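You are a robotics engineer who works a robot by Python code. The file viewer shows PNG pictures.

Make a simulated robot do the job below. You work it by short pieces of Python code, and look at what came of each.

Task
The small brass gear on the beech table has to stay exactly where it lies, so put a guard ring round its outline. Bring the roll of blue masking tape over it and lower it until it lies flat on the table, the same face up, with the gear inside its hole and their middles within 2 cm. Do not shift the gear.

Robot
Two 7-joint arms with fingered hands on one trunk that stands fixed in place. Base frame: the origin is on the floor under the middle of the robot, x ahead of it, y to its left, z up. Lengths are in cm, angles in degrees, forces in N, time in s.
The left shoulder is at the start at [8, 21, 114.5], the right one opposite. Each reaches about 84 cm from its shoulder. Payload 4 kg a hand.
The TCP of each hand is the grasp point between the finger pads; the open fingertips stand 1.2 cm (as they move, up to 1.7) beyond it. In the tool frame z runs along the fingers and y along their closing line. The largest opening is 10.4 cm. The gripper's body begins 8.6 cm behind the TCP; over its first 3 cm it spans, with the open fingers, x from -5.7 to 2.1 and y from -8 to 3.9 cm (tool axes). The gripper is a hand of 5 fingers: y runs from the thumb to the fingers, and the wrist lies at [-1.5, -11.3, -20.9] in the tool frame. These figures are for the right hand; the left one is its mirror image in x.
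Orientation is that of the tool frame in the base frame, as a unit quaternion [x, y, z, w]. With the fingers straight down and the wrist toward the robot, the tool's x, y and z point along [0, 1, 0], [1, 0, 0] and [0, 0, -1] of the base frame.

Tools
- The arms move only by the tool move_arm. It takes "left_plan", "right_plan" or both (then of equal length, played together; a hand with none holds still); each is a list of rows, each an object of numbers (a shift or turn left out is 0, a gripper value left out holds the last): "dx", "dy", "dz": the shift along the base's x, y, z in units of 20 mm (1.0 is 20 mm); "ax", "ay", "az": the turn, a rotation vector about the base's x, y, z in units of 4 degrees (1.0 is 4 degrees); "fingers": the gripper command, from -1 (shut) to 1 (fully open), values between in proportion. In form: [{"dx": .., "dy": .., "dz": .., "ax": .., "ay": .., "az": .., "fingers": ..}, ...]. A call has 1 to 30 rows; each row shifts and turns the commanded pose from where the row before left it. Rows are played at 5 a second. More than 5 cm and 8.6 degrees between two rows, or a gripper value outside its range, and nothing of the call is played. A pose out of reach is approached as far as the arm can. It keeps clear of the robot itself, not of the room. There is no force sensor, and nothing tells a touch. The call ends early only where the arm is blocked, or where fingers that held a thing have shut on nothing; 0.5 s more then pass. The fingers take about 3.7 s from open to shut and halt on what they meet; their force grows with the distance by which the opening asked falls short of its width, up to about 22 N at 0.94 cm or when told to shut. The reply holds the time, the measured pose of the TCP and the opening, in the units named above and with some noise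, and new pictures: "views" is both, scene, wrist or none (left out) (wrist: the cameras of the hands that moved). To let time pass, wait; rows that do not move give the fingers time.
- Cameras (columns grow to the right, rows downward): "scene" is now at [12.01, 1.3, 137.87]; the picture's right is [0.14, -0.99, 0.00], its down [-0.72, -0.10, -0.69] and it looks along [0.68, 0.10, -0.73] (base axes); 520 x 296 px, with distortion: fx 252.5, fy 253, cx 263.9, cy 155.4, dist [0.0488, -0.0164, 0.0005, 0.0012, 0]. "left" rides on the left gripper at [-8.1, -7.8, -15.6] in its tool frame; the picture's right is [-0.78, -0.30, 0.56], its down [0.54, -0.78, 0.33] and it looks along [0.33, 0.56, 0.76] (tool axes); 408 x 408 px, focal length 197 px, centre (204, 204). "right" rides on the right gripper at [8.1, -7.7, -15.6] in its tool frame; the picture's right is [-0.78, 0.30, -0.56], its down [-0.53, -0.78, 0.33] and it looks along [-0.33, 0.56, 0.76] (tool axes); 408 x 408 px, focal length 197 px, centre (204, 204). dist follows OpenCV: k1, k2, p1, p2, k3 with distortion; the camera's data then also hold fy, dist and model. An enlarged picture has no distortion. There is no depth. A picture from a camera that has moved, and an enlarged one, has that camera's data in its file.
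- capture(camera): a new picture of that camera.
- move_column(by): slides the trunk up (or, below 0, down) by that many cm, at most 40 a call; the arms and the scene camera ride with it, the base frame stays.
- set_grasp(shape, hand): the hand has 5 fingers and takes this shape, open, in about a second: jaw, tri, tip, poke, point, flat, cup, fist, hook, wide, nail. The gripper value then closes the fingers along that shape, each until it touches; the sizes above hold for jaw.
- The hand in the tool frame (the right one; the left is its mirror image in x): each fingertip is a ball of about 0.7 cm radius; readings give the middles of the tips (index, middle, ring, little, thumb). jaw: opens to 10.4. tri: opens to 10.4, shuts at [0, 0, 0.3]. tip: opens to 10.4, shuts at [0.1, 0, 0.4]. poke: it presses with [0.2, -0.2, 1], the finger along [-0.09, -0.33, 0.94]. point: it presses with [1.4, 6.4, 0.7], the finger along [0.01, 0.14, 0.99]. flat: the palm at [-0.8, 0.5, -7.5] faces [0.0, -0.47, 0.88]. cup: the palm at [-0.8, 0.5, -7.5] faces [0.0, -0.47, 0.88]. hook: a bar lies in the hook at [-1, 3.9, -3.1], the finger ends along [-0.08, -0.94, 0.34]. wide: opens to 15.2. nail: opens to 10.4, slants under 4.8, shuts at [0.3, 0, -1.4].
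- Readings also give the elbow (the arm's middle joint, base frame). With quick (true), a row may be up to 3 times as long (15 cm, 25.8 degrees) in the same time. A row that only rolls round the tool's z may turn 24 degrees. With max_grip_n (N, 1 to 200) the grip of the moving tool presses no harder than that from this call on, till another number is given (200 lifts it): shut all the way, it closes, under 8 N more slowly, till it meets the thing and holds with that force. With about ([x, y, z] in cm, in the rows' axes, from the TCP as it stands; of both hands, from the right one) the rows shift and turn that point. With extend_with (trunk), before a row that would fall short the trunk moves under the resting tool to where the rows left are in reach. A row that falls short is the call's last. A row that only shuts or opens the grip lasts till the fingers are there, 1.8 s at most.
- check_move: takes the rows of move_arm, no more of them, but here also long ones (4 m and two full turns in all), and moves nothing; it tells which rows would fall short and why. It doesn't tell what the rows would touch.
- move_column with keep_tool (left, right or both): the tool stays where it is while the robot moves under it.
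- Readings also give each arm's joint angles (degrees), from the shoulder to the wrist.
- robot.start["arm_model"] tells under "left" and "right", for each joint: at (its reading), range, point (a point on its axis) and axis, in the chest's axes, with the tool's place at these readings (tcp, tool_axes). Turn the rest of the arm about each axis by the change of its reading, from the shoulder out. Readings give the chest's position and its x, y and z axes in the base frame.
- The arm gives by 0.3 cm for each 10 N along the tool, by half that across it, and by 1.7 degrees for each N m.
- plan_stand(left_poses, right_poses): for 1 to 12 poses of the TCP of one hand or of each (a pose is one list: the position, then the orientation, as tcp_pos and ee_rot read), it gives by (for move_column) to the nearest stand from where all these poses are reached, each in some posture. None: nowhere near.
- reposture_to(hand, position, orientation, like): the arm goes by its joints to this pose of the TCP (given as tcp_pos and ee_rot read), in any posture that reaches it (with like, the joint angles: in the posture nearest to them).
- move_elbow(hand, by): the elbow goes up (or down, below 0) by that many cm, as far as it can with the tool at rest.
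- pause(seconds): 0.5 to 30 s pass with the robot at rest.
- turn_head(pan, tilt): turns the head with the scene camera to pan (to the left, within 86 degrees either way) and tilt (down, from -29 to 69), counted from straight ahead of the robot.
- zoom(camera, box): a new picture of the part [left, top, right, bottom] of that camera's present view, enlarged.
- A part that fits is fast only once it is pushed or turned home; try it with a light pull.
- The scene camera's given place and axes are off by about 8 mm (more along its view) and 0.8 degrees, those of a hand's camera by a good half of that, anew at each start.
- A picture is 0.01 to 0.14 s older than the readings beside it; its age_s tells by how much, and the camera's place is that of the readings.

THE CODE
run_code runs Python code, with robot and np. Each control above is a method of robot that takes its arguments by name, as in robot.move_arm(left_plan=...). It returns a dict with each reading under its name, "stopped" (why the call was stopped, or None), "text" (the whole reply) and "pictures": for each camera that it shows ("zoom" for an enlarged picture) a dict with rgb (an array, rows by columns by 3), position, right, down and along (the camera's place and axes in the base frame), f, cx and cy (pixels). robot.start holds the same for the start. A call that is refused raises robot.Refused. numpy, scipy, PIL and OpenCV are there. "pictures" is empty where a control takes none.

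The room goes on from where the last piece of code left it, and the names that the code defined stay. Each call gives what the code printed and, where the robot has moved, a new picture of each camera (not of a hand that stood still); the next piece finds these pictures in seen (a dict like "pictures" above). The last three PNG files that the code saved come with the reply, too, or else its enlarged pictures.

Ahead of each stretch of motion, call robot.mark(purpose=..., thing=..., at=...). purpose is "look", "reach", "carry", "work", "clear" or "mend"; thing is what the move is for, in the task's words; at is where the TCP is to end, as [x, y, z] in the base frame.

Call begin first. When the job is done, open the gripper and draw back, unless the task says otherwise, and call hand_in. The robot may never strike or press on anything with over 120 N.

Request:
begin()

```text
The code runs in /workdir/runs/start0.
time_s: 0.0
left_tcp_pos: [43.82, 29.27, 93.78]
left_ee_rot: [0.707, 0.707, -0.001, -0.001]
left_finger_gap: 10.39
left_shape: jaw
left_fingertips: [[-0.61, 5.84, 0.32], [1.07, 5.94, 0.3], [2.82, 6.02, 0.02], [4.31, 5.67, -1.84], [-0.09, -5.96, 0.16]]
left_joint angles: [22.7, 30.3, -1.0, 121.0, 14.9, -115.4, -11.0]
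left_elbow: [20.16, 26.32, 87.52]
right_tcp_pos: [57.04, -18.64, 103.08]
right_ee_rot: [0.707, 0.707, -0.001, 0.0]
right_finger_gap: 10.36
right_shape: jaw
right_fingertips: [[0.69, 5.79, 0.33], [-1.08, 5.89, 0.38], [-2.8, 5.9, 0.03], [-4.38, 5.72, -1.87], [0.09, -5.96, 0.13]]
right_joint angles: [-9.1, 59.0, 10.6, 92.3, -10.2, -113.0, -6.7]
right_elbow: [32.22, -16.65, 97.14]
trunk travel left (down, up): [-52.0, 32.0]
chest position: [0.34, 0.01, 114.54]
chest axes: [[1.0, -0.0002, -0.0027], [0.0002, 1.0, -0.0004], [0.0027, 0.0004, 1.0]]
head pan, tilt: [8.2, 46.6]
at 0 s; pictures: scene, right, left
```

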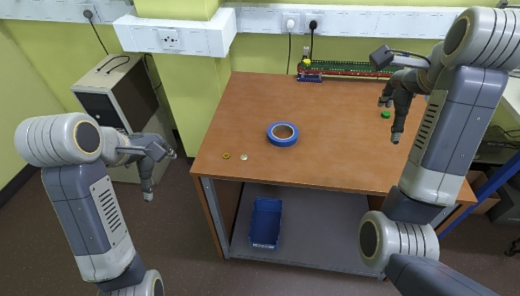

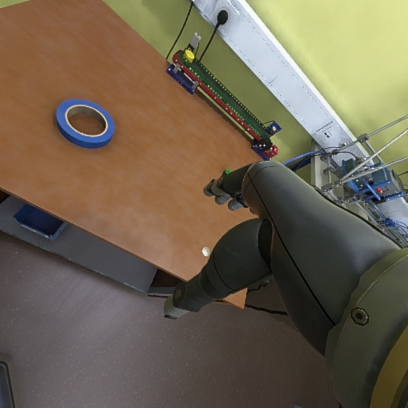

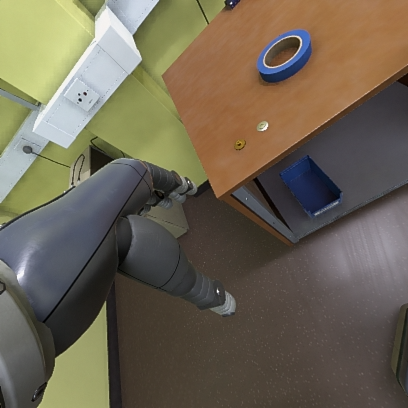

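```python
import pickle
from PIL import Image
S=robot.start
print(S.keys())
for k,p in S['pictures'].items():
    print(k,{a:b for a,b in p.items() if a!='rgb'})
print(S['arm_model'])
z1=robot.zoom(camera='scene',box=[210,105,310,175])
z2=robot.zoom(camera='left',box=[220,105,290,165])
z3=robot.zoom(camera='left',box=[245,20,325,95])
for z in (z1,z2,z3):
    p=z['pictures']['zoom'];print(p['rgb'].shape,{a:b for a,b in p.items() if a!='rgb'})
```

```text
dict_keys(['stopped', 'text', 'time_s', 'left_tcp_pos', 'left_ee_rot', 'left_finger_gap', 'left_shape', 'left_fingertips', 'left_joint angles', 'left_elbow', 'right_tcp_pos', 'right_ee_rot', 'right_finger_gap', 'right_shape', 'right_fingertips', 'right_joint angles', 'right_elbow', 'trunk travel left (down, up)', 'chest position', 'chest axes', 'head pan, tilt', 'pictures', 'arm_model'])
scene {'position': array([ 12.01,   1.3 , 137.87]), 'right': array([ 0.1429, -0.9897,  0.    ]), 'down': array([-0.7208, -0.1041, -0.6852]), 'along': array([ 0.6782,  0.0979, -0.7283]), 'f': 252.5, 'cx': 263.9, 'cy': 155.4, 'fy': 253.0, 'dist': array([ 0.0488, -0.0164,  0.0005,  0.0012,  0.    ]), 'model': 'radial', 'age_s': 0.122}
right {'position': array([ 49.33, -10.52, 118.66]), 'right': array([ 0.2961, -0.7765,  0.5563]), 'down': array([-0.7778, -0.5339, -0.3315]), 'along': array([ 0.5545, -0.3345, -0.762 ]), 'f': 197.3, 'cx': 204.0, 'cy': 204.0, 'age_s': 0.104}
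left {'position': array([ 36.12,  21.07, 109.37]), 'right': array([-0.2965, -0.7756, -0.5571]), 'down': array([-0.777 ,  0.5351, -0.3314]), 'along': array([ 0.5552,  0.3347, -0.7614]), 'f': 197.3, 'cx': 204.0, 'cy': 204.0, 'age_s': 0.121}
{'left': {'at': [22.74, 30.26, -0.99, 120.98, 14.86, -115.35, -11.0], 'range': [[-107.0, 107.0], [-66.0, 124.0], [-147.0, 147.0], [2.0, 147.0], [-164.0, 164.0], [-115.0, 115.0], [-172.0, 172.0]], 'point': [[7.67, 20.95, 7.04], [7.69, 20.95, 0.04], [11.89, 22.71, -7.72], [20.1, 26.17, -26.85], [22.77, 27.16, -17.46], [31.89, 30.67, 0.45], [36.12, 30.67, -5.13]], 'axis': [[-0.0027, -0.0004, 1.0], [0.3865, -0.9223, 0.0007], [-0.4671, -0.1951, 0.8624], [0.3727, -0.9279, -0.0081], [-0.4471, -0.1719, -0.8778], [0.1516, -0.9817, 0.115], [-0.6052, -0.0002, 0.796]], 'slides': [False, False, False, False, False, False, False], 'tcp': [43.32, 29.17, -20.43], 'tool_axes': [[0.0003, 1.0, 0.0005], [1.0, -0.0003, 0.0043], [0.0043, 0.0005, -1.0]]}, 'right': {'at': [-9.09, 58.99, 10.61, 92.33, -10.22, -112.95, -6.67], 'range': [[-107.0, 107.0], [-66.0, 124.0], [-147.0, 147.0], [2.0, 147.0], [-164.0, 164.0], [-115.0, 115.0], [-172.0, 172.0]], 'point': [[7.67, -21.05, 7.02], [7.69, -21.05, 0.02], [15.32, -19.83, -4.59], [32.07, -16.77, -17.05], [35.05, -18.07, -7.8], [45.09, -20.26, 9.83], [49.33, -20.26, 4.25]], 'axis': [[0.0027, 0.0004, -1.0], [0.158, -0.9874, 0.0], [0.8477, 0.1356, -0.5128], [0.0621, -0.9855, -0.158], [0.4919, -0.1075, 0.864], [-0.093, -0.9932, -0.0706], [0.6053, -0.0001, -0.796]], 'slides': [False, False, False, False, False, False, False], 'tcp': [56.53, -18.76, -11.05], 'tool_axes': [[0.0005, 1.0, 0.0003], [1.0, -0.0005, 0.0044], [0.0044, 0.0003, -1.0]]}}
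(295, 520, 3) {'position': array([ 12.01,   1.3 , 137.87]), 'right': array([ 0.1429, -0.9897,  0.    ]), 'down': array([-0.7208, -0.1041, -0.6852]), 'along': array([ 0.6782,  0.0979, -0.7283]), 'f': 1068.9, 'cx': 276.4, 'cy': 212.3, 'age_s': 0.122}
(408, 408, 3) {'position': array([ 36.12,  21.07, 109.37]), 'right': array([-0.2965, -0.7756, -0.5571]), 'down': array([-0.777 ,  0.5351, -0.3314]), 'along': array([ 0.5552,  0.3347, -0.7614]), 'f': 1149.8, 'cx': -93.3, 'cy': 606.2, 'age_s': 0.121}
(408, 408, 3) {'position': array([ 36.12,  21.07, 109.37]), 'right': array([-0.2965, -0.7756, -0.5571]), 'down': array([-0.777 ,  0.5351, -0.3314]), 'along': array([ 0.5552,  0.3347, -0.7614]), 'f': 1006.1, 'cx': -209.1, 'cy': 951.1, 'age_s': 0.121}
at 0 s; pictures: 002_zoom.png, 003_zoom.png, 004_zoom.png
```

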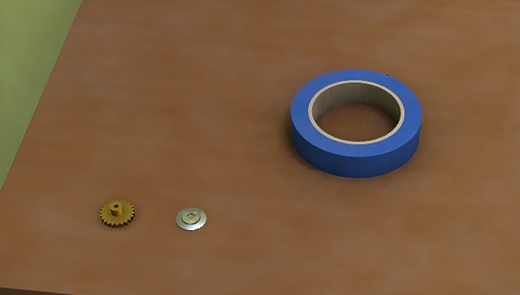

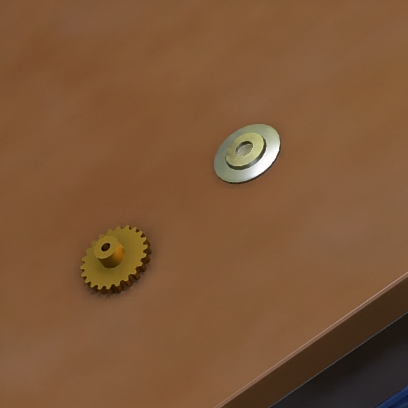

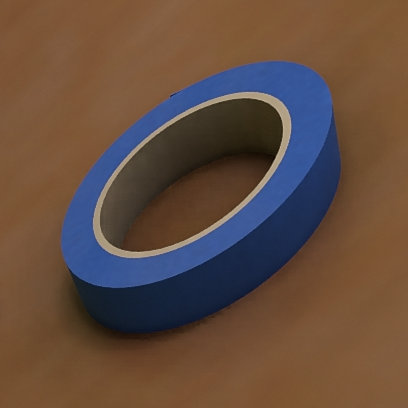

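```python
Z={}
Z['s_all']=z1['pictures']['zoom'];Z['l_gear']=z2['pictures']['zoom'];Z['l_tape']=z3['pictures']['zoom']
def zm(name,cam,box):
    Z[name]=robot.zoom(camera=cam,box=box)['pictures']['zoom'];return Z[name]
zm('r_tape','right',[45,83,125,163])
zm('s_tape','scene',[250,115,317,153])
zm('s_gear','scene',[208,140,265,172])
for k in ['r_tape','s_tape','s_gear']:
    p=Z[k];print(p['rgb'].shape,{a:b for a,b in p.items() if a!='rgb'})
```

```text
(408, 408, 3) {'position': array([ 49.33, -10.52, 118.66]), 'right': array([ 0.2961, -0.7765,  0.5563]), 'down': array([-0.7778, -0.5339, -0.3315]), 'along': array([ 0.5545, -0.3345, -0.762 ]), 'f': 1006.1, 'cx': 810.9, 'cy': 617.1, 'age_s': 0.104}
(295, 520, 3) {'position': array([ 12.01,   1.3 , 137.87]), 'right': array([ 0.1429, -0.9897,  0.    ]), 'down': array([-0.7208, -0.1041, -0.6852]), 'along': array([ 0.6782,  0.0979, -0.7283]), 'f': 1964.6, 'cx': 107.9, 'cy': 313.8, 'age_s': 0.122}
(295, 520, 3) {'position': array([ 12.01,   1.3 , 137.87]), 'right': array([ 0.1429, -0.9897,  0.    ]), 'down': array([-0.7208, -0.1041, -0.6852]), 'along': array([ 0.6782,  0.0979, -0.7283]), 'f': 2308.5, 'cx': 510.0, 'cy': 142.2, 'age_s': 0.122}
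at 0 s; pictures: 005_zoom.png, 006_zoom.png, 007_zoom.png
```

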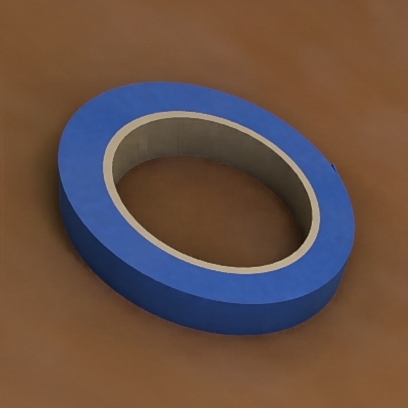

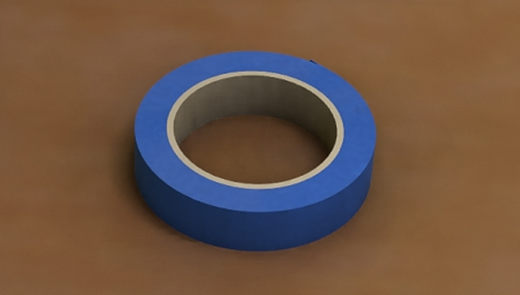

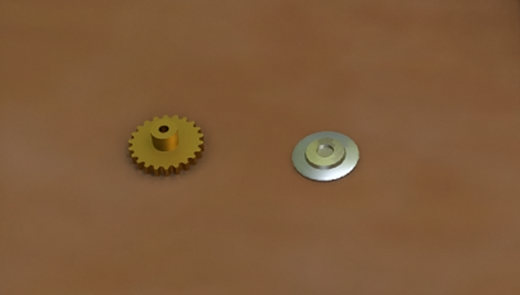

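```python
zm('a','right',[180,225,240,285]);zm('b','scene',[285,50,445,140]);zm('c','scene',[180,60,480,230])
```

```text
at 0 s; pictures: 008_zoom.png, 009_zoom.png, 010_zoom.png
```

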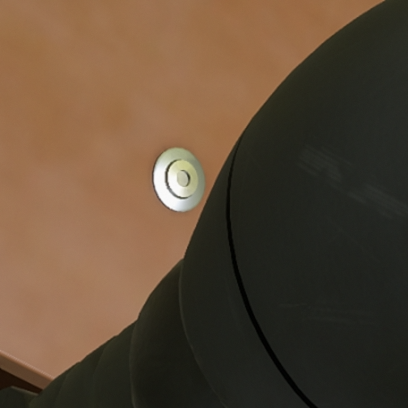

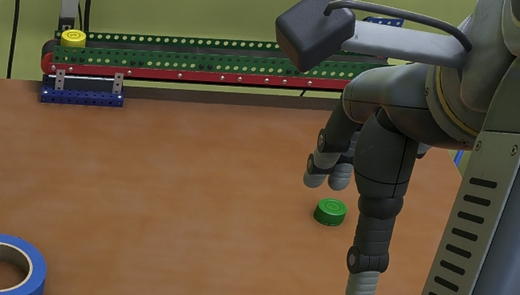

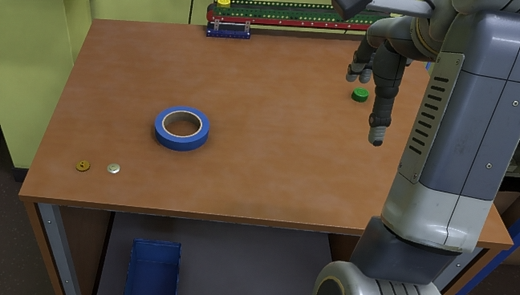

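```python
import cv2
from scipy.optimize import least_squares
def ray(p,u,v):
    d=p['along']+p['right']*(u-p['cx'])/p['f']+p['down']*(v-p['cy'])/p.get('fy',p['f'])
    return d/np.linalg.norm(d)
def proj(p,X):
    d=np.atleast_2d(X)-p['position'];z=d@p['along']
    return np.c_[p['cx']+p['f']*(d@p['right'])/z,p['cy']+p.get('fy',p['f'])*(d@p['down'])/z]
def onz(p,u,v,z):
    d=ray(p,u,v);return p['position']+d*(z-p['position'][2])/d[2]
def tri(obs):
    A=np.zeros((3,3));b=np.zeros(3)
    for p,u,v in obs:
        d=ray(p,u,v);M=np.eye(3)-np.outer(d,d);A+=M;b+=M@p['position']
    X=np.linalg.solve(A,b)
    return X,[round(float(np.linalg.norm(np.cross(X-p['position'],ray(p,u,v)))),2) for p,u,v in obs]
def bluemask(p):
    im=p['rgb'].astype(int)
    return ((im[...,2]-im[...,0])>8).astype(np.uint8)
def tape_contours(p):
    m=bluemask(p)
    cs,h=cv2.findContours(m,cv2.RETR_CCOMP,cv2.CHAIN_APPROX_NONE)
    cs=sorted(cs,key=cv2.contourArea,reverse=True)
    return cs[0][:,0].astype(float),cs[1][:,0].astype(float)
def fitc(P):
    A=np.c_[2*P[:,0],2*P[:,1],np.ones(len(P))];s=np.linalg.lstsq(A,(P[:,:2]**2).sum(1),rcond=None)[0]
    r=np.sqrt(s[2]+s[0]**2+s[1]**2);return s[:2],r,np.std(np.linalg.norm(P[:,:2]-s[:2],axis=1))
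C={}
for k in ['s_tape','l_tape','r_tape']:
    o,i=tape_contours(Z[k]);C[k]=(o,i)
for z in [74,76,77,78,79,80,82]:
    print(z,[(np.round(c,2),round(r,2),round(e,3)) for c,r,e in [fitc(np.array([onz(Z[k],u+.5,v+.5,z) for u,v in C[k][1]])) for k in C]])
print('gear hub top',tri([(Z['s_gear'],163.5,128.5),(Z['l_gear'],105.5,246.5)]))
print('disc',tri([(Z['s_gear'],325,150),(Z['l_gear'],244.5,148.5)]))
```

```text
74 [(array([84.87,  4.53]), np.float64(4.34), np.float64(0.023)), (array([86.72,  2.39]), np.float64(4.66), np.float64(0.035)), (array([82.64,  5.9 ]), np.float64(4.38), np.float64(0.016))]
76 [(array([82.59,  4.43]), np.float64(4.2), np.float64(0.022)), (array([83.86,  3.45]), np.float64(4.39), np.float64(0.033)), (array([81.15,  5.16]), np.float64(4.19), np.float64(0.015))]
77 [(array([81.45,  4.38]), np.float64(4.13), np.float64(0.022)), (array([82.43,  3.97]), np.float64(4.26), np.float64(0.032)), (array([80.4,  4.8]), np.float64(4.09), np.float64(0.015))]
78 [(array([80.31,  4.33]), np.float64(4.06), np.float64(0.022)), (array([81. ,  4.5]), np.float64(4.13), np.float64(0.031)), (array([79.65,  4.43]), np.float64(3.99), np.float64(0.015))]
79 [(array([79.17,  4.28]), np.float64(4.0), np.float64(0.021)), (array([79.57,  5.03]), np.float64(4.0), np.float64(0.03)), (array([78.91,  4.06]), np.float64(3.89), np.float64(0.014))]
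80 [(array([78.03,  4.23]), np.float64(3.93), np.float64(0.021)), (array([78.14,  5.56]), np.float64(3.87), np.float64(0.029)), (array([78.16,  3.69]), np.float64(3.79), np.float64(0.014))]
82 [(array([75.75,  4.13]), np.float64(3.79), np.float64(0.02)), (array([75.28,  6.61]), np.float64(3.6), np.float64(0.027)), (array([76.67,  2.96]), np.float64(3.6), np.float64(0.013))]
gear hub top (array([68.73172887, 22.4808882 , 76.09549651]), [0.25, 0.25])
disc (array([69.16714216, 16.50464433, 75.33693697]), [0.22, 0.22])
at 0 s; pictures: none, as the robot has not moved
```

```python
from scipy.spatial.transform import Rotation as Rot
th=np.linspace(0,2*np.pi,360,endpoint=False)
def circ(c,r,z): return np.c_[c[0]+r*np.cos(th),c[1]+r*np.sin(th),np.full(len(th),z)]
def sil_res(p,o,c,R,zt,h):
    P=np.vstack([proj(p,circ(c,R,zt)),proj(p,circ(c,R,zt-h))]).astype(np.float32)
    hull=cv2.convexHull(P)
    return np.array([cv2.pointPolygonTest(hull,(float(u+.5),float(v+.5)),True)-0.5 for u,v in o[::5]])
for k in C:
    zt=78.3
    c,r,e=fitc(np.array([onz(Z[k],u+.5,v+.5,zt) for u,v in C[k][1]]))
    s=least_squares(lambda x:sil_res(Z[k],C[k][0],c,x[0],zt,x[1]),[5.5,2.4],diff_step=1e-3,loss='soft_l1')
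    print(k,c,r,s.x,np.std(s.fun))
for zz in [75.5,76]:
  print(zz,'gear',onz(Z['s_gear'],127,143,zz),onz(Z['s_gear'],205,143,zz),'disc',onz(Z['s_gear'],291.5,156,zz),onz(Z['s_gear'],359.5,156,zz))
# table corners
zm('s_c1','scene',[180,150,230,190]);zm('l_c1','left',[195,165,255,225]);zm('l_c2','left',[140,50,200,110])
```

```text
s_tape [79.9670882   4.31551139] 4.043935992321798 [5.52039599 2.42668114] 0.603580039255737
l_tape [80.57211035  4.6607749 ] 4.089449700766064 [5.51706691 2.45127491] 0.9417853178446007
r_tape [79.43049174  4.31893331] 3.9614603576549774 [5.39486745 2.35389482] 0.49986090417248624
75.5 gear [68.01956458 23.73523748 75.5       ] [68.43291731 20.87242992 75.5       ] disc [68.24597012 17.56133693 75.5       ] [68.60443037 15.07870494 75.5       ]
76 gear [67.57055412 23.55538148 76.        ] [67.98059314 20.71552412 76.        ] disc [67.79514464 17.43097508 76.        ] [68.15073123 14.96824554 76.        ]
at 0 s; pictures: 011_zoom.png, 012_zoom.png, 013_zoom.png
```

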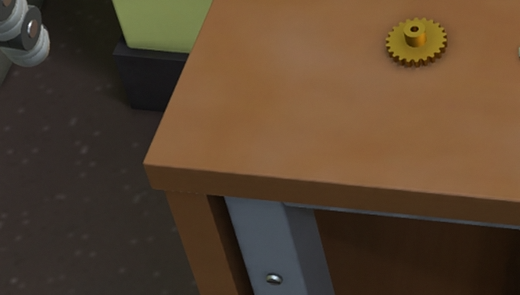

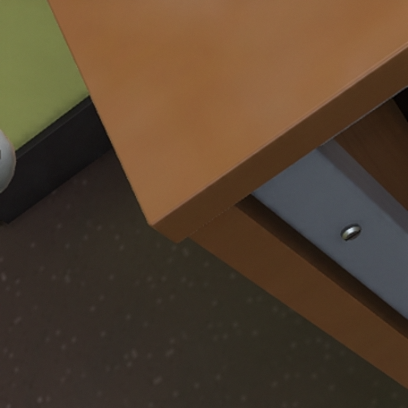

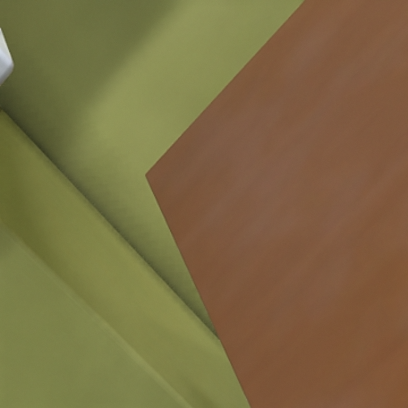

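```python
print('corner',tri([(Z['s_c1'],143.5,163),(Z['l_c1'],150.5,226)]))
R0=np.array([[0,1,0],[1,0,0],[0,0,-1.]]).T
def ori(yaw,pitch,roll):
    return Rot.from_euler('z',yaw,degrees=True)*Rot.from_euler('y',-pitch,degrees=True)*Rot.from_euler('x',-roll,degrees=True)*Rot.from_matrix(R0)
tips=np.array([[-0.6,6.1,0.3],[1.1,6.2,0.3],[2.8,5.9,0],[4.3,5.1,-1.75],[0,-6.1,0.15]])
for yaw,pitch,roll in [(0,0,0),(-13,0,0),(0,3,20),(10,3,20),(20,3,20),(10,4,20),(15,3,22)]:
    R=ori(yaw,pitch,roll)
    w=np.array([80,3.6,77.3])+R.apply([1.5,-11.3,-20.9])
    r=robot.plan_stand(left_poses=[[80,3.6,77.3,*R.as_quat()],[80,3.6,84,*R.as_quat()],[68.7,23,77.3,*R.as_quat()]])
    print(yaw,pitch,roll,np.round(w,1),round(np.hypot(w[0]-8.03,w[1]-21),2),np.round(R.apply(tips)[:,2],2),r['text'])
```

```text
corner (array([61.7819303 , 33.49920763, 72.77754675]), [0.2, 0.2])
0 0 0 [68.7  5.1 98.2] 62.72 [-0.3  -0.3   0.    1.75 -0.15] by: None
-13 0 0 [69.3  7.6 98.2] 62.74 [-0.3  -0.3   0.    1.75 -0.15] by: None
0 3 20 [67.7 12.2 95.8] 60.34 [ 0.24 -0.33 -0.65  0.44 -0.46] by: None
10 3 20 [66.4  9.9 95.8] 59.43 [ 0.24 -0.33 -0.65  0.44 -0.46] by: None
20 3 20 [65.5  7.4 95.8] 59.08 [ 0.24 -0.33 -0.65  0.44 -0.46] by: None
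10 4 20 [66.1  9.8 95.6] 59.13 [ 0.35 -0.22 -0.54  0.53 -0.57] by: None
15 3 22 [65.8  9.3 95.5] 58.9 [ 0.27 -0.36 -0.74  0.28 -0.46] by: None
at 0 s; pictures: scene
```

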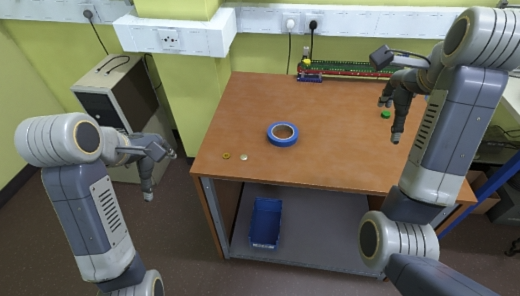

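```python
def ps(poses):
    r=robot.plan_stand(left_poses=[[*map(float,p),*map(float,R.as_quat())] for p,R in poses]);return r['text']
for ypr in [(-13,0,0),(20,3,20),(20,4,25),(-13,15,0)]:
    R=ori(*ypr)
    for x in [68,72,74,75,76,77,78,79,80]:
        w=np.array([x,4,77.3])+R.apply([1.5,-11.3,-20.9])
        print(ypr,x,round(np.hypot(w[0]-8.03,w[1]-21),2),round(w[2],1),ps([([x,4,77.3],R)]))
```

```text
(-13, 0, 0) 68 50.98 98.2 by: -10.0
(-13, 0, 0) 72 54.86 98.2 by: -10.0
(-13, 0, 0) 74 56.8 98.2 by: -20.0
(-13, 0, 0) 75 57.78 98.2 by: None
(-13, 0, 0) 76 58.75 98.2 by: None
(-13, 0, 0) 77 59.73 98.2 by: None
(-13, 0, 0) 78 60.7 98.2 by: None
(-13, 0, 0) 79 61.68 98.2 by: None
(-13, 0, 0) 80 62.66 98.2 by: None
(20, 3, 20) 68 47.36 95.8 by: -10.0
(20, 3, 20) 72 51.22 95.8 by: -20.0
(20, 3, 20) 74 53.15 95.8 by: -20.0
(20, 3, 20) 75 54.12 95.8 by: -20.0
(20, 3, 20) 76 55.09 95.8 by: -20.0
(20, 3, 20) 77 56.06 95.8 by: -20.0
(20, 3, 20) 78 57.04 95.8 by: None
(20, 3, 20) 79 58.01 95.8 by: None
(20, 3, 20) 80 58.99 95.8 by: None
(20, 4, 25) 68 46.2 94.8 by: -10.0
(20, 4, 25) 72 50.08 94.8 by: -20.0
(20, 4, 25) 74 52.03 94.8 by: -20.0
(20, 4, 25) 75 53.0 94.8 by: -20.0
(20, 4, 25) 76 53.98 94.8 by: -20.0
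(20, 4, 25) 77 54.95 94.8 by: -20.0
(20, 4, 25) 78 55.93 94.8 by: -20.0
(20, 4, 25) 79 56.91 94.8 by: -20.0
(20, 4, 25) 80 57.89 94.8 by: None
(-13, 15, 0) 68 45.96 94.6 by: -10.0
(-13, 15, 0) 72 49.83 94.6 by: -20.0
(-13, 15, 0) 74 51.78 94.6 by: -20.0
(-13, 15, 0) 75 52.75 94.6 by: -20.0
(-13, 15, 0) 76 53.73 94.6 by: -20.0
(-13, 15, 0) 77 54.7 94.6 by: -20.0
(-13, 15, 0) 78 55.68 94.6 by: -20.0
(-13, 15, 0) 79 56.66 94.6 by: -20.0
(-13, 15, 0) 80 57.64 94.6 by: None
at 0 s; pictures: scene
```

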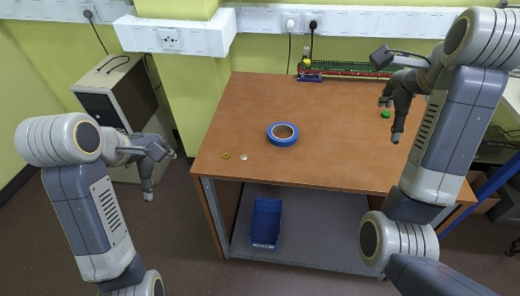

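```python
cur={'p':np.array(S['left_tcp_pos'],float),'R':Rot.from_quat(S['left_ee_rot'])}
def rows_to(p0,R0_,p1,R1,n=None,fingers=None,step=3.0,astep=6.0,ease=True):
    dp=np.array(p1,float)-p0;rv=(R1*R0_.inv()).as_rotvec(degrees=True)
    if n is None:n=int(max(2,np.ceil(np.linalg.norm(dp)/step),np.ceil(np.linalg.norm(rv)/astep)))+(1 if ease else 0)
    w=np.ones(n)
    if ease and n>=4:w[0]=w[-1]=0.5
    w/=w.sum();out=[]
    for a in w:
        r=dict(dx=dp[0]*a/2,dy=dp[1]*a/2,dz=dp[2]*a/2,ax=rv[0]*a/4,ay=rv[1]*a/4,az=rv[2]*a/4)
        r={k:float(v) for k,v in r.items()}
        if fingers is not None:r['fingers']=float(fingers)
        out.append(r)
    return out
for p,ypr in [([80,3.6,95.3],(20,3,20)),([80,3.6,96.3],(20,4,25)),([81,3.6,96.3],(20,4,25)),([75.5,5.4,93.3],(-13,0,0)),([75.5,5.4,94.3],(-13,6,0))]:
    r=robot.check_move(left_plan=rows_to(cur['p'],cur['R'],p,ori(*ypr)))
    print(p,ypr,r['text'])
```

```text
[80, 3.6, 95.3] (20, 3, 20) every row is in reach
left fingertips at the last pose, as now bent (base frame): [[85.6, 4.9, 95.6], [85.2, 6.4, 94.9], [84.7, 8.1, 94.7], [83.6, 9.9, 96.0], [74.4, 1.5, 94.8]]
[80, 3.6, 96.3] (20, 4, 25) every row is in reach
left fingertips at the last pose, as now bent (base frame): [[85.6, 4.9, 96.8], [85.2, 6.4, 96.0], [84.7, 8.0, 95.6], [83.6, 9.9, 96.7], [74.4, 1.5, 95.8]]
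[81, 3.6, 96.3] (20, 4, 25) every row is in reach
left fingertips at the last pose, as now bent (base frame): [[86.5, 5.0, 96.8], [86.1, 6.4, 96.0], [85.7, 8.1, 95.7], [84.6, 10.0, 96.7], [75.4, 1.5, 95.8]]
[75.5, 5.4, 93.3] (-13, 0, 0) every row is in reach
left fingertips at the last pose, as now bent (base frame): [[80.9, 3.5, 93.1], [81.4, 5.2, 93.0], [81.8, 6.8, 93.4], [81.9, 8.3, 95.3], [69.6, 6.7, 93.2]]
[75.5, 5.4, 94.3] (-13, 6, 0) every row is in reach
left fingertips at the last pose, as now bent (base frame): [[80.9, 3.5, 94.7], [81.4, 5.2, 94.6], [81.8, 6.8, 95.1], [81.7, 8.4, 96.9], [69.7, 6.7, 93.6]]
at 0 s; pictures: scene
```

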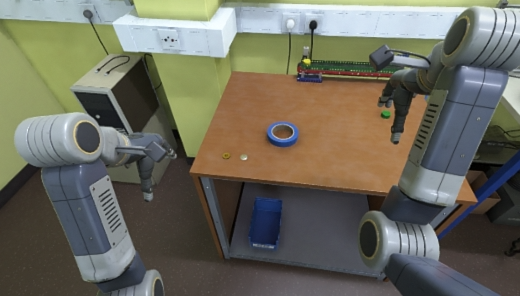

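```python
Rg=ori(18,3.5,22)
plan=rows_to(cur['p'],cur['R'],[80,3.6,100],Rg,step=3.6)
print(robot.check_move(left_plan=plan)['text'])
robot.mark(purpose='reach',thing='roll of blue masking tape',at=[80,3.6,77.4])
r=robot.set_grasp(shape='wide',hand='left');print(r['text'])
r=robot.move_arm(left_plan=plan);print(r['text'])
cur={'p':np.array([80,3.6,100.]),'R':Rg}
RD={'start':S,'h1':r}
```

```text
every row is in reach
left fingertips at the last pose, as now bent (base frame): [[85.6, 4.8, 100.4], [85.2, 6.3, 99.7], [84.8, 7.9, 99.4], [83.8, 9.8, 100.6], [74.3, 1.7, 99.5]]
time_s: 0.9
left_tcp_pos: [43.81, 29.31, 93.82]
left_ee_rot: [0.707, 0.707, -0.001, -0.001]
left_finger_gap: 14.85
left_shape: wide
left_fingertips: [[-0.56, 8.12, -1.27], [1.01, 8.16, -1.16], [2.82, 7.94, -1.3], [4.44, 7.36, -3.44], [0.09, -8.3, -1.43]]
left_joint angles: [22.8, 30.4, -1.0, 120.9, 14.9, -115.5, -11.0]
left_elbow: [20.72, 25.97, 87.36]
right_tcp_pos: [57.06, -18.6, 103.13]
right_ee_rot: [0.707, 0.707, -0.001, 0.0]
right_finger_gap: 10.36
right_shape: jaw
right_fingertips: [[0.69, 5.79, 0.33], [-1.08, 5.89, 0.38], [-2.8, 5.9, 0.03], [-4.38, 5.72, -1.87], [0.09, -5.96, 0.13]]
right_joint angles: [-9.1, 59.1, 10.6, 92.2, -10.3, -113.0, -6.6]
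right_elbow: [32.82, -16.83, 97.4]
trunk travel left (down, up): [-52.0, 32.0]
chest position: [0.34, 0.01, 114.54]
chest axes: [[1.0, 0.0, -0.0027], [0.0, 1.0, -0.0004], [0.0027, 0.0004, 1.0]]
head pan, tilt: [8.2, 46.6]
time_s: 5.2
left_tcp_pos: [79.74, 3.66, 100.2]
left_ee_rot: [0.582, 0.79, -0.088, 0.173]
left_finger_gap: 15.17
left_shape: wide
left_fingertips: [[-0.57, 8.21, -1.43], [1.09, 8.28, -1.31], [2.74, 8.36, -1.71], [4.57, 7.82, -3.75], [0.03, -8.39, -1.54]]
left_joint angles: [-11.5, 82.8, -4.3, 22.1, -0.9, -59.4, 38.7]
left_elbow: [37.03, 14.97, 108.77]
right_tcp_pos: [57.06, -18.67, 103.12]
right_ee_rot: [0.707, 0.707, -0.001, 0.0]
right_finger_gap: 10.36
right_shape: jaw
right_fingertips: [[0.69, 5.79, 0.33], [-1.08, 5.89, 0.38], [-2.8, 5.9, 0.03], [-4.38, 5.72, -1.87], [0.09, -5.96, 0.13]]
right_joint angles: [-9.1, 59.1, 10.6, 92.5, -10.3, -113.2, -6.7]
right_elbow: [32.82, -16.83, 97.4]
left joints allow a turn about the tool's z of: [50.0, -10.0]
trunk travel left (down, up): [-52.0, 32.0]
chest position: [0.37, 0.05, 114.51]
chest axes: [[1.0, 0.0, -0.0036], [0.0, 1.0, 0.0002], [0.0036, -0.0002, 1.0]]
head pan, tilt: [8.2, 46.6]
at 5 s; pictures: scene, left
```

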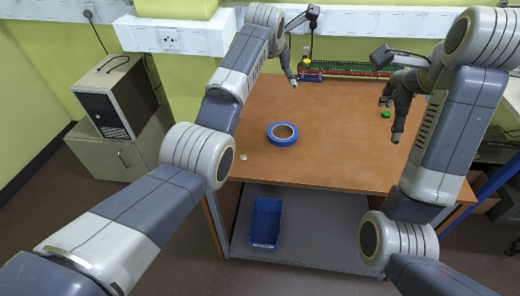

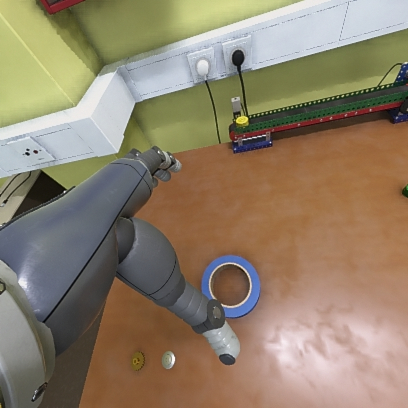

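```python
ZR={}
def zm(name,cam,box):
    r=robot.zoom(camera=cam,box=box);Z[name]=r['pictures']['zoom'];ZR[name]={k:v for k,v in r.items() if k!='pictures'};return Z[name]
Z['h1_full']=seen['left'];Z['h1_scene']=seen['scene']
zm('h1_mec','left',[215,95,283,163]);zm('s_mec','scene',[280,48,352,89])
zm('h1_tape','left',[193,248,271,326]);zm('h1_gear','left',[118,326,186,394])
print(ZR['h1_gear'])
print({a:b for a,b in Z['h1_gear'].items() if a!='rgb'})
```

```text
{'stopped': None, 'text': '6.00 times; it has an f, cx and cy of its own', '6.00 times; it has an f, cx and cy of its own': ''}
{'position': array([ 71.99,  -0.59, 116.98]), 'right': array([ 0.0185, -0.9701, -0.2421]), 'down': array([-0.8212,  0.1234, -0.557 ]), 'along': array([ 0.5702,  0.2092, -0.7944]), 'f': 1183.6, 'cx': 516.0, 'cy': -732.0, 'age_s': 0.124}
at 5 s; pictures: 070_zoom.png, 071_zoom.png, 072_zoom.png
```

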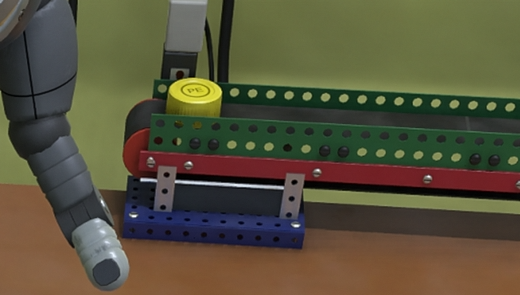

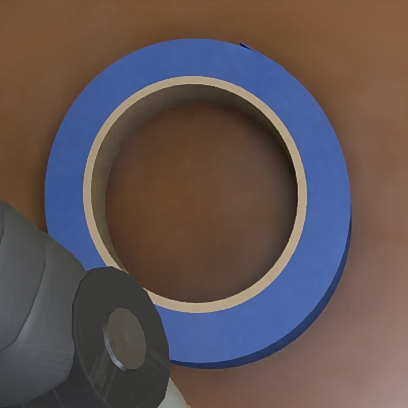

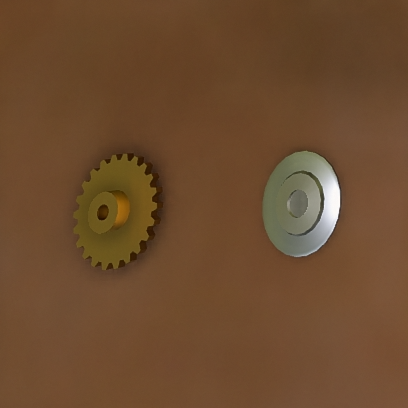

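```python
def core_edge(p):
    # points where blue meets the beige core
    im=p['rgb'].astype(int);m=bluemask(p)
    m=cv2.morphologyEx(((im[...,2]-im[...,0])>20).astype(np.uint8),cv2.MORPH_OPEN,np.ones((3,3)))
    strong=cv2.dilate(((im[...,2]-im[...,0])>55).astype(np.uint8),np.ones((5,5)))
    beige=((im[...,0]>120)&(im[...,1]>0.8*im[...,0])&(im[...,0]-im[...,2]>22)).astype(np.uint8)
    beige=cv2.morphologyEx(beige,cv2.MORPH_OPEN,np.ones((2,2)))
    bd=cv2.dilate(beige,np.ones((7,7)))
    cs,h=cv2.findContours(m,cv2.RETR_LIST,cv2.CHAIN_APPROX_NONE)
    P=np.vstack([c[:,0] for c in cs]);P=P[(bd[P[:,1],P[:,0]]>0)&(strong[P[:,1],P[:,0]]>0)]
    return P+.5
def corr(p,e):
    A=np.array([p['right'],p['down'],p['along']]).T
    U,_,V=np.linalg.svd(A);A=U@V
    B=A@Rot.from_rotvec(e[3:],degrees=True).as_matrix()
    q={k:v for k,v in p.items()};q['position']=p['position']+A@e[:3];q['right'],q['down'],q['along']=B.T
    return q
def onzs(p,P,z):
    d=p['along']+np.outer((P[:,0]-p['cx'])/p['f'],p['right'])+np.outer((P[:,1]-p['cy'])/p['f'],p['down'])
    return p['position']+d*((z-p['position'][2])/d[:,2])[:,None]
E={k:core_edge(Z[k]) for k in ['s_tape','l_tape','r_tape','h1_tape']}
for k in E:print(k,len(E[k]),fitc(onzs(Z[k],E[k],78.3)))
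CAM={'s_tape':0,'s_gear':0,'s_c1':0,'s_mec':0,'r_tape':2}
pts={'hub':[('s_gear',163.5,128.8),('l_gear',105.8,246.8),('h1_gear',103,212.8)],
     'disc':[('s_gear',325.3,150.3),('l_gear',244.7,148.7),('h1_gear',297.5,204)],
     'corner':[('s_c1',143.5,163),('l_c1',150.5,226)],
     'tab':[('s_tape',311,60),('l_tape',171,95.5),('r_tape',332,164),('h1_tape',241,42)]}
def ba(verbose=True):
    names=list(pts)
    def res(x):
        e=x[:18].reshape(3,6);c=x[18:22];X=x[22:].reshape(-1,3);out=[]
        out+=list(e[0]/[.5,.5,.8,.5,.5,.5]);out+=list(e[1]/[.3,.3,.45,.3,.3,.3]);out+=list(e[2]/[.3,.3,.45,.3,.3,.3])
        for k in E:
            q=corr(Z[k],e[CAM.get(k,1)]);cc,r,_=fitc(onzs(q,E[k],c[2]))
            out+=list((cc-c[:2])/.08)+[(r-c[3])/.02]
        for n,Xn in zip(names,X):
            for k,u,v in pts[n]:
                q=corr(Z[k],e[CAM.get(k,1)]);out+=list(np.cross(Xn-q['position'],ray(q,u,v))/.07)
        out.append((X[names.index('disc'),2]-(c[2]-2.4+0.4))/.15)
        out.append((X[names.index('corner'),2]-(c[2]-2.4))/.1)
        return np.array(out)
    x0=np.r_[np.zeros(18),80,4.4,78.3,4.05,np.concatenate([tri([(Z[k],u,v) for k,u,v in pts[n]])[0] for n in names])]
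    s=least_squares(res,x0);sd=np.sqrt(np.diag(np.linalg.inv(s.jac.T@s.jac)))
    if verbose:
        print('cost',s.cost,len(s.fun));print(np.round(s.x[:18].reshape(3,6),2));print('tape',np.round(s.x[18:22],2),np.round(sd[18:22],2))
        for i,n in enumerate(names):print(n,np.round(s.x[22+3*i:25+3*i],2),np.round(sd[22+3*i:25+3*i],2))
    return s.x
xb=ba()
```

```text
s_tape 423 (array([79.96609922,  4.31495997]), np.float64(4.06177329193486), np.float64(0.0241457934627792))
l_tape 496 (array([80.57380808,  4.66211476]), np.float64(4.103550901567619), np.float64(0.035999560994836755))
r_tape 538 (array([79.43076555,  4.31890011]), np.float64(3.9717779695348407), np.float64(0.01461473024767279))
h1_tape 609 (array([80.83534961,  4.29221846]), np.float64(4.009776783245454), np.float64(0.011199517556236565))
cost 5.013318251332119 68
[[-0.03 -0.09  0.1  -0.11 -0.1   0.56]
 [ 0.07 -0.01  0.02 -0.39  0.05  0.54]
 [ 0.29 -0.1   0.02  0.11  0.25  0.16]]
tape [80.76  4.46 77.37  4.1 ] [0.28 0.24 0.38 0.02]
hub [68.53 22.57 75.98] [0.27 0.22 0.4 ]
disc [68.85 16.61 75.3 ] [0.26 0.23 0.39]
corner [60.07 32.74 74.96] [0.26 0.25 0.39]
tab [86.    2.23 77.36] [0.29 0.24 0.39]
at 5 s; pictures: none, as the robot has not moved
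```

```python
robot.mark(purpose='reach',thing='roll of blue masking tape',at=[81,3.6,76.7])
r=robot.move_column(by=-17);print(r['text']);RD['h2']=r
cur['p']=cur['p']+[0,0,-17]
```

```text
time_s: 7.9
left_tcp_pos: [79.81, 3.58, 83.18]
left_ee_rot: [0.583, 0.789, -0.087, 0.173]
left_finger_gap: 15.17
left_shape: wide
left_fingertips: [[-0.57, 8.21, -1.43], [1.09, 8.28, -1.31], [2.74, 8.36, -1.71], [4.57, 7.82, -3.75], [0.03, -8.39, -1.54]]
left_joint angles: [-11.5, 83.1, -4.6, 21.9, -0.6, -59.5, 38.8]
left_elbow: [36.92, 15.16, 92.09]
right_tcp_pos: [56.98, -18.78, 86.25]
right_ee_rot: [0.708, 0.706, -0.001, 0.0]
right_finger_gap: 10.36
right_shape: jaw
right_fingertips: [[0.69, 5.79, 0.33], [-1.08, 5.89, 0.38], [-2.8, 5.9, 0.03], [-4.38, 5.72, -1.87], [0.09, -5.96, 0.13]]
right_joint angles: [-8.9, 59.3, 10.4, 92.3, -10.2, -113.3, -6.6]
right_elbow: [32.32, -16.87, 80.42]
trunk travel left (down, up): [-35.0, 49.0]
chest position: [0.36, 0.01, 97.53]
chest axes: [[1.0, 0.0, -0.0034], [0.0, 1.0, 0.0003], [0.0034, -0.0003, 1.0]]
head pan, tilt: [8.2, 46.6]
at 8 s; pictures: scene, right, left
```

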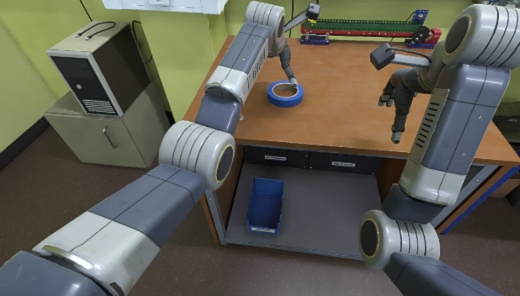

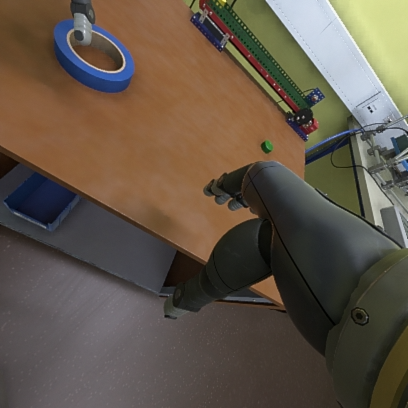

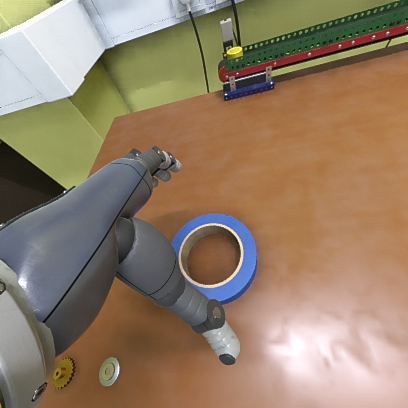

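```python
Z['h2_full']=seen['left']
zm('s2_tape','scene',[250,65,325,110]);zm('r2_tape','right',[45,2,143,100]);zm('h2_tape','left',[163,207,265,309]);zm('h2_gear','left',[45,332,127,408])
CAM.update(s2_tape=0,r2_tape=2)
for k in ['s2_tape','r2_tape','h2_tape']:
    P=core_edge(Z[k])
    for it in range(4):
        W=onzs(Z[k],P,77.4);c,r_,e=fitc(W);d=np.abs(np.linalg.norm(W[:,:2]-c,axis=1)-r_);P=P[d<max(2*e,.06)]
    E[k]=P;print(k,len(P),fitc(onzs(corr(Z[k],xb[:18].reshape(3,6)[CAM.get(k,1)]),P,77.4)))
```

```text
s2_tape 339 (array([80.48748749,  4.45947672]), np.float64(4.096238322509814), np.float64(0.01958957560810809))
r2_tape 517 (array([80.31436787,  4.49229575]), np.float64(4.079540386593107), np.float64(0.026378757062348206))
h2_tape 679 (array([80.65955768,  4.34381014]), np.float64(4.0712502505786405), np.float64(0.009288593703263147))
at 8 s; pictures: 076_zoom.png, 077_zoom.png, 078_zoom.png
```

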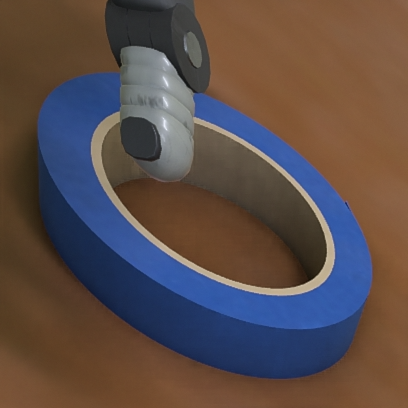

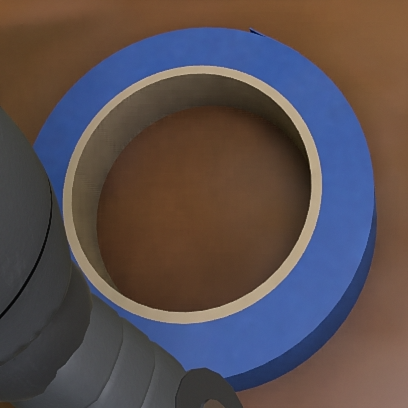

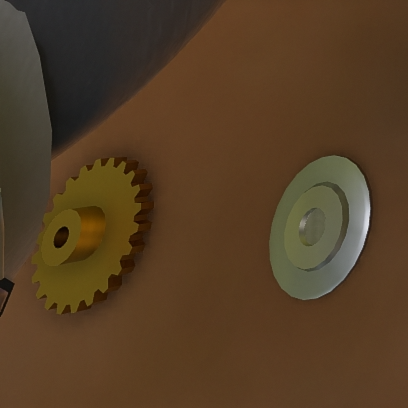

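```python
pts['hub'].append(('h2_gear',61,237));pts['disc'].append(('h2_gear',312,227))
pts['tab']+= [('h2_tape',249,28.5),('r2_tape',345,200.5)]
xb=ba();eL=xb[6:12]
for k in ['s_tape','l_tape','r_tape']:
    q=corr(Z[k],xb[:18].reshape(3,6)[CAM.get(k,1)]);zt=xb[20]
    c,r_,e=fitc(onzs(q,E[k],zt))
    s=least_squares(lambda x:sil_res(q,C[k][0],c,x[0],zt,x[1]),[5.5,2.4],diff_step=1e-3,loss='soft_l1');print(k,c,r_,s.x)
q=corr(Z['h2_tape'],eL);c,r_,e=fitc(onzs(q,E['h2_tape'],zt));print(c,r_,np.linalg.norm(onzs(q,np.array([[212,27.5],[375,190],[40,140]]),zt)[:,:2]-c,axis=1))
# check the tips against the picture
Rm=Rot.from_quat(RD['h2']['left_ee_rot']);T=np.array(RD['h2']['left_tcp_pos'])+Rm.apply(RD['h2']['left_fingertips'])
print(T)
def overlay(name,k,e,P,rad=0.7):
    q=corr(Z[k],e);im=Z[k]['rgb'].copy()
    for X in P:
        u,v=proj(q,X)[0];rr=rad*q['f']/((X-q['position'])@q['along'])
        cv2.circle(im,(int(u),int(v)),int(rr),(255,0,0),1)
    Image.fromarray(im).save(name)
zm('h2_f','left',[125,130,195,200]);zm('h2_t','left',[170,285,260,375])
overlay('o1.png','h2_f',eL,T);overlay('o2.png','h2_t',eL,T);overlay('o3.png','r2_tape',xb[12:18],T)
```

```text
cost 10.592687186525007 89
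[[ 0.04  0.    0.06 -0.28 -0.08  0.6 ]
 [ 0.15  0.1   0.29 -0.45  0.27  0.61]
 [ 0.58  0.    0.25 -0.25 -0.11  0.31]]
tape [80.81  4.33 76.83  4.12] [0.25 0.17 0.27 0.01]
hub [68.59 22.55 75.45] [0.24 0.18 0.28]
disc [68.89 16.55 74.77] [0.24 0.18 0.28]
corner [60.1  32.77 74.43] [0.25 0.21 0.29]
tab [86.08  2.09 76.82] [0.26 0.18 0.28]
s_tape [80.83786286  4.33067668] 4.117056159609843 [5.60759552 2.46249532]
l_tape [80.84706168  4.33460425] 4.123997777167935 [5.58718256 2.47240836]
r_tape [80.88015763  4.31700418] 4.123930061603345 [5.6037027  2.44675993]
[80.78888156  4.30148898] 4.1121152749859675 [5.58745531 5.6159309  5.43301941]
[[87.5138684   6.06176132 85.2452294 ]
 [87.1688767   7.51975194 84.51711945]
 [86.74677434  9.14819151 84.27439708]
 [85.40734624 11.30372806 85.44131376]
 [71.56610568  1.56969449 84.0526272 ]]
at 8 s; pictures: o1.png, o2.png, o3.png
```

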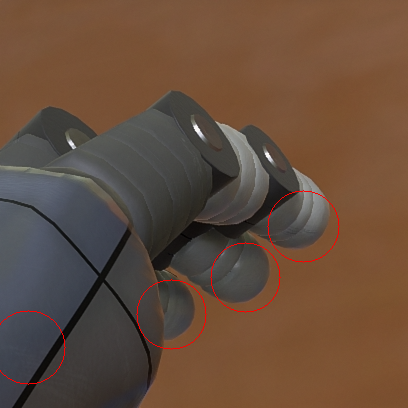

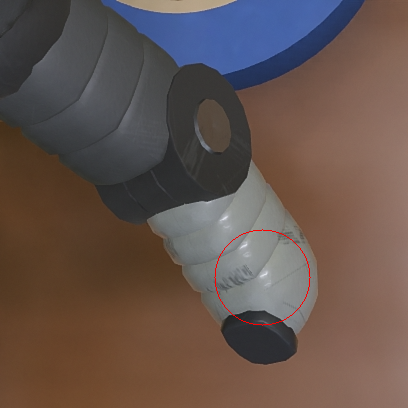

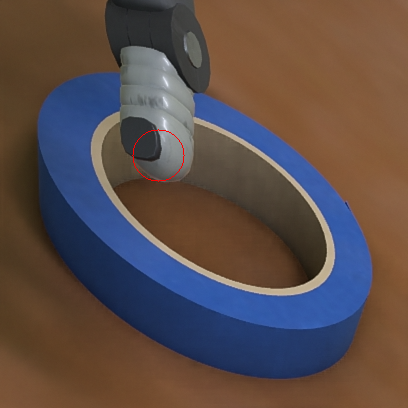

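```python
known=[('h2_f',299,217,T[0]),('h2_f',238,272,T[1]),('h2_f',163,308,T[2]),('r2_tape',166,155,T[4]),('h2_t',268,288,T[4])]
R1=Rot.from_quat(RD['h1']['left_ee_rot']);T1=np.array(RD['h1']['left_tcp_pos'])+R1.apply(RD['h1']['left_fingertips'])
known.append(('s_mec',108,269,T1[4]))
def ba(verbose=True):
    names=list(pts)
    def res(x):
        e=x[:18].reshape(3,6);c=x[18:22];X=x[22:].reshape(-1,3);out=[]
        out+=list(e[0]/[.5,.5,.8,.5,.5,.5]);out+=list(e[1]/[.3,.3,.45,.3,.3,.3]);out+=list(e[2]/[.3,.3,.45,.3,.3,.3])
        for k in E:
            q=corr(Z[k],e[CAM.get(k,1)]);cc,r,_=fitc(onzs(q,E[k],c[2]))
            d=np.r_[cc,c[2]]-q['position'];L=np.linalg.norm(d)
            out+=list(np.cross(np.r_[cc-c[:2],0],d/L)/(.05+L*.001))+[(r-0.5*L/q['f']-c[3])/(.008+L*.0003)]
        for n,Xn in zip(names,X):
            for k,u,v in pts[n]:
                q=corr(Z[k],e[CAM.get(k,1)]);L=np.linalg.norm(Xn-q['position']);out+=list(np.cross(Xn-q['position'],ray(q,u,v))/(.05+L*.001))
        for k,u,v,Xn in known:
            q=corr(Z[k],e[CAM.get(k,1)]);L=np.linalg.norm(Xn-q['position']);out+=list(np.cross(Xn-q['position'],ray(q,u,v))/(.1+L*.002))
        out.append((X[names.index('disc'),2]-(c[2]-2.45+0.35))/.15)
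        out.append((X[names.index('corner'),2]-(c[2]-2.45))/.1)
        return np.array(out)
    x0=np.r_[np.zeros(18),80,4.4,78.3,4.05,np.concatenate([tri([(Z[k],u,v) for k,u,v in pts[n]])[0] for n in names])]
    s=least_squares(res,x0);sd=np.sqrt(np.diag(np.linalg.inv(s.jac.T@s.jac)))
    print('cost',s.cost,len(s.fun));print(np.round(s.x[:18].reshape(3,6),2));print('tape',np.round(s.x[18:22],2),np.round(sd[18:22],2))
    for i,n in enumerate(names):print(n,np.round(s.x[22+3*i:25+3*i],2),np.round(sd[22+3*i:25+3*i],2))
    return s.x
xb=ba();eL=xb[6:12]
tips=np.array([[-0.6,6.1,0.1],[1.1,6.3,0.15],[2.8,6.1,-0.15],[4.4,5.1,-1.85],[0,-6.2,0.0]])
for ypr in [(18,3.5,22),(22,4,24),(22,5,24),(22,6,24),(24,5,26),(26,5,28)]:
    R=ori(*ypr);xh=R.apply([1,0,0]);xh[2]=0;xh/=np.linalg.norm(xh)
    p=np.r_[xb[18:20],xb[20]-0.9]-0.9*xh
    w=p+R.apply([1.5,-11.3,-20.9])
    print(ypr,np.round(p,2),round(np.linalg.norm(w-[8.05,21,97.6]),2),np.round(R.apply(tips)[:,2],2),robot.check_move(left_plan=rows_to(cur['p'],cur['R'],p,R))['text'].split('\n')[0])
```

```text
cost 10.395860106532856 114
[[-0.04  0.14  0.29 -0.26 -0.06  0.55]
 [ 0.15  0.21  0.55 -0.38  0.31  0.64]
 [ 0.37 -0.    0.38 -0.24  0.01  0.25]]
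tape [80.89  4.39 76.59  4.1 ] [0.12 0.09 0.15 0.02]
hub [68.71 22.62 75.16] [0.13 0.12 0.17]
disc [69.   16.62 74.48] [0.12 0.11 0.16]
corner [60.22 32.88 74.14] [0.18 0.15 0.18]
tab [86.15  2.15 76.59] [0.14 0.1  0.18]
(18, 3.5, 22) [81.14  3.53 75.69] 59.88 [ 0.5  -0.17 -0.54  0.38 -0.38] every row is in reach
(22, 4, 24) [81.2   3.55 75.69] 59.4 [ 0.58 -0.14 -0.57  0.26 -0.43] every row is in reach
(22, 5, 24) [81.19  3.55 75.69] 59.16 [ 0.68 -0.03 -0.47  0.35 -0.54] every row is in reach
(22, 6, 24) [81.19  3.54 75.69] 58.93 [ 0.79  0.08 -0.36  0.43 -0.65] every row is in reach
(24, 5, 26) [81.22  3.56 75.69] 58.84 [ 0.7  -0.07 -0.56  0.18 -0.54] every row is in reach
(26, 5, 28) [81.24  3.57 75.69] 58.51 [ 0.72 -0.1  -0.65  0.01 -0.54] every row is in reach
at 8 s; pictures: scene
```

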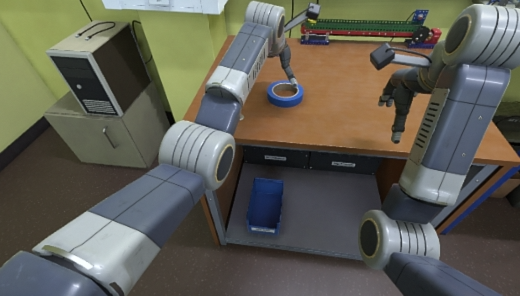

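```python
def go(p,R=None,**kw):
    global cur
    R=cur['R'] if R is None else R
    extra={k:kw.pop(k) for k in ['max_grip_n','views'] if k in kw}
    r=robot.move_arm(left_plan=rows_to(cur['p'],cur['R'],p,R,**kw),**extra)
    cur={'p':np.array(p,float),'R':R};show(r);return r
def show(r):
    print('stopped',r['stopped']);print('\n'.join(l for l in r['text'].split('\n') if not l.startswith(('right','chest','head','trunk'))))
    Rm=Rot.from_quat(r['left_ee_rot']);print('tips',np.round(np.array(r['left_tcp_pos'])+Rm.apply(r['left_fingertips']),2).tolist())
    print('err',np.round(np.array(r['left_tcp_pos'])-cur['p'],2),np.round((Rm*cur['R'].inv()).as_rotvec(degrees=True),2))
Rg=ori(24,5,26)
robot.mark(purpose='reach',thing='roll of blue masking tape',at=[81.25,3.5,75.85])
RD['g0']=go([81.25,3.5,75.85],Rg,n=8,fingers=0.74)
```

```text
stopped None
time_s: 10.0
left_tcp_pos: [81.05, 3.53, 76.81]
left_ee_rot: [0.536, 0.812, -0.095, 0.212]
left_finger_gap: 13.27
left_shape: wide
left_fingertips: [[-0.56, 7.29, -0.65], [1.07, 7.39, -0.48], [2.78, 7.44, -0.85], [4.28, 7.06, -2.87], [-0.63, -7.58, -0.82]]
left_joint angles: [-11.8, 76.9, -5.2, 19.8, -3.9, -49.2, 48.7]
left_elbow: [36.05, 15.45, 88.66]
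left joints allow a turn about the tool's z of: [50.0, -10.0]
tips [[87.72, 6.29, 78.17], [87.3, 7.61, 77.3], [86.68, 9.19, 76.87], [85.34, 11.05, 77.98], [74.16, 0.23, 77.27]]
err [-0.2   0.03  0.96] [-0.84  0.52  0.09]
at 10 s; pictures: scene, left
```

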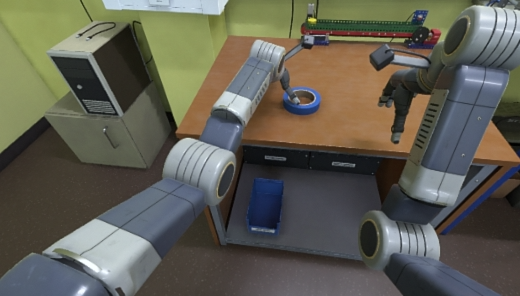

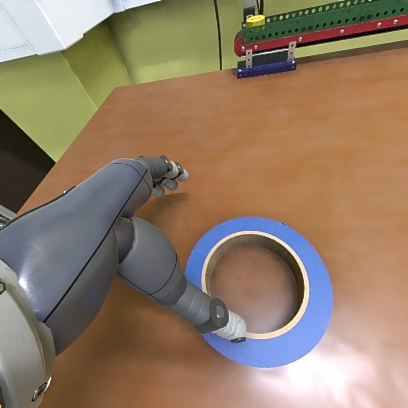

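```python
Z['g0_full']=seen['left'];Z['g0_scene']=seen['scene']
def tapefit(k,z,e=None):
    e=xb[:18].reshape(3,6)[CAM.get(k,1)] if e is None else e
    q=corr(Z[k],e);P=core_edge(Z[k]);W=onzs(q,P,z)
    rng=np.random.default_rng(0);best=None
    for i in range(400):
        c,r_,_=fitc(W[rng.choice(len(W),3,replace=False)])
        if not 3.3<r_<4.9:continue
        m=np.abs(np.linalg.norm(W[:,:2]-c,axis=1)-r_)<.08
        if best is None or m.sum()>best.sum():best=m
    EE[k]=P[best];return fitc(W[best]),int(best.sum())
EE={}
print('before lift',tapefit('g0_full',76.6))
robot.mark(purpose='mend',thing='roll of blue masking tape',at=[81.0,3.5,79.5])
RD['m1']=go([81.0,3.5,79.5],n=4)
```

```text
before lift ((array([77.7862369 , -0.79389515]), np.float64(4.108981294116198), np.float64(0.021484142145568312)), 249)
stopped None
time_s: 11.7
left_tcp_pos: [80.78, 3.42, 79.69]
left_ee_rot: [0.537, 0.812, -0.085, 0.21]
left_finger_gap: 13.12
left_shape: wide
left_fingertips: [[-0.56, 7.29, -0.65], [1.07, 7.39, -0.48], [2.78, 7.44, -0.85], [4.28, 7.06, -2.87], [-0.11, -7.41, -0.68]]
left_joint angles: [-12.1, 77.9, -5.6, 23.5, -4.6, -53.5, 48.7]
left_elbow: [36.29, 14.89, 88.9]
left joints allow a turn about the tool's z of: [50.0, -10.0]
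tips [[87.43, 6.16, 81.15], [87.02, 7.51, 80.3], [86.4, 9.09, 79.9], [85.05, 10.93, 81.03], [73.91, 0.55, 79.7]]
err [-0.22 -0.08  0.19] [0.24 0.08 0.22]
at 12 s; pictures: scene, left
```

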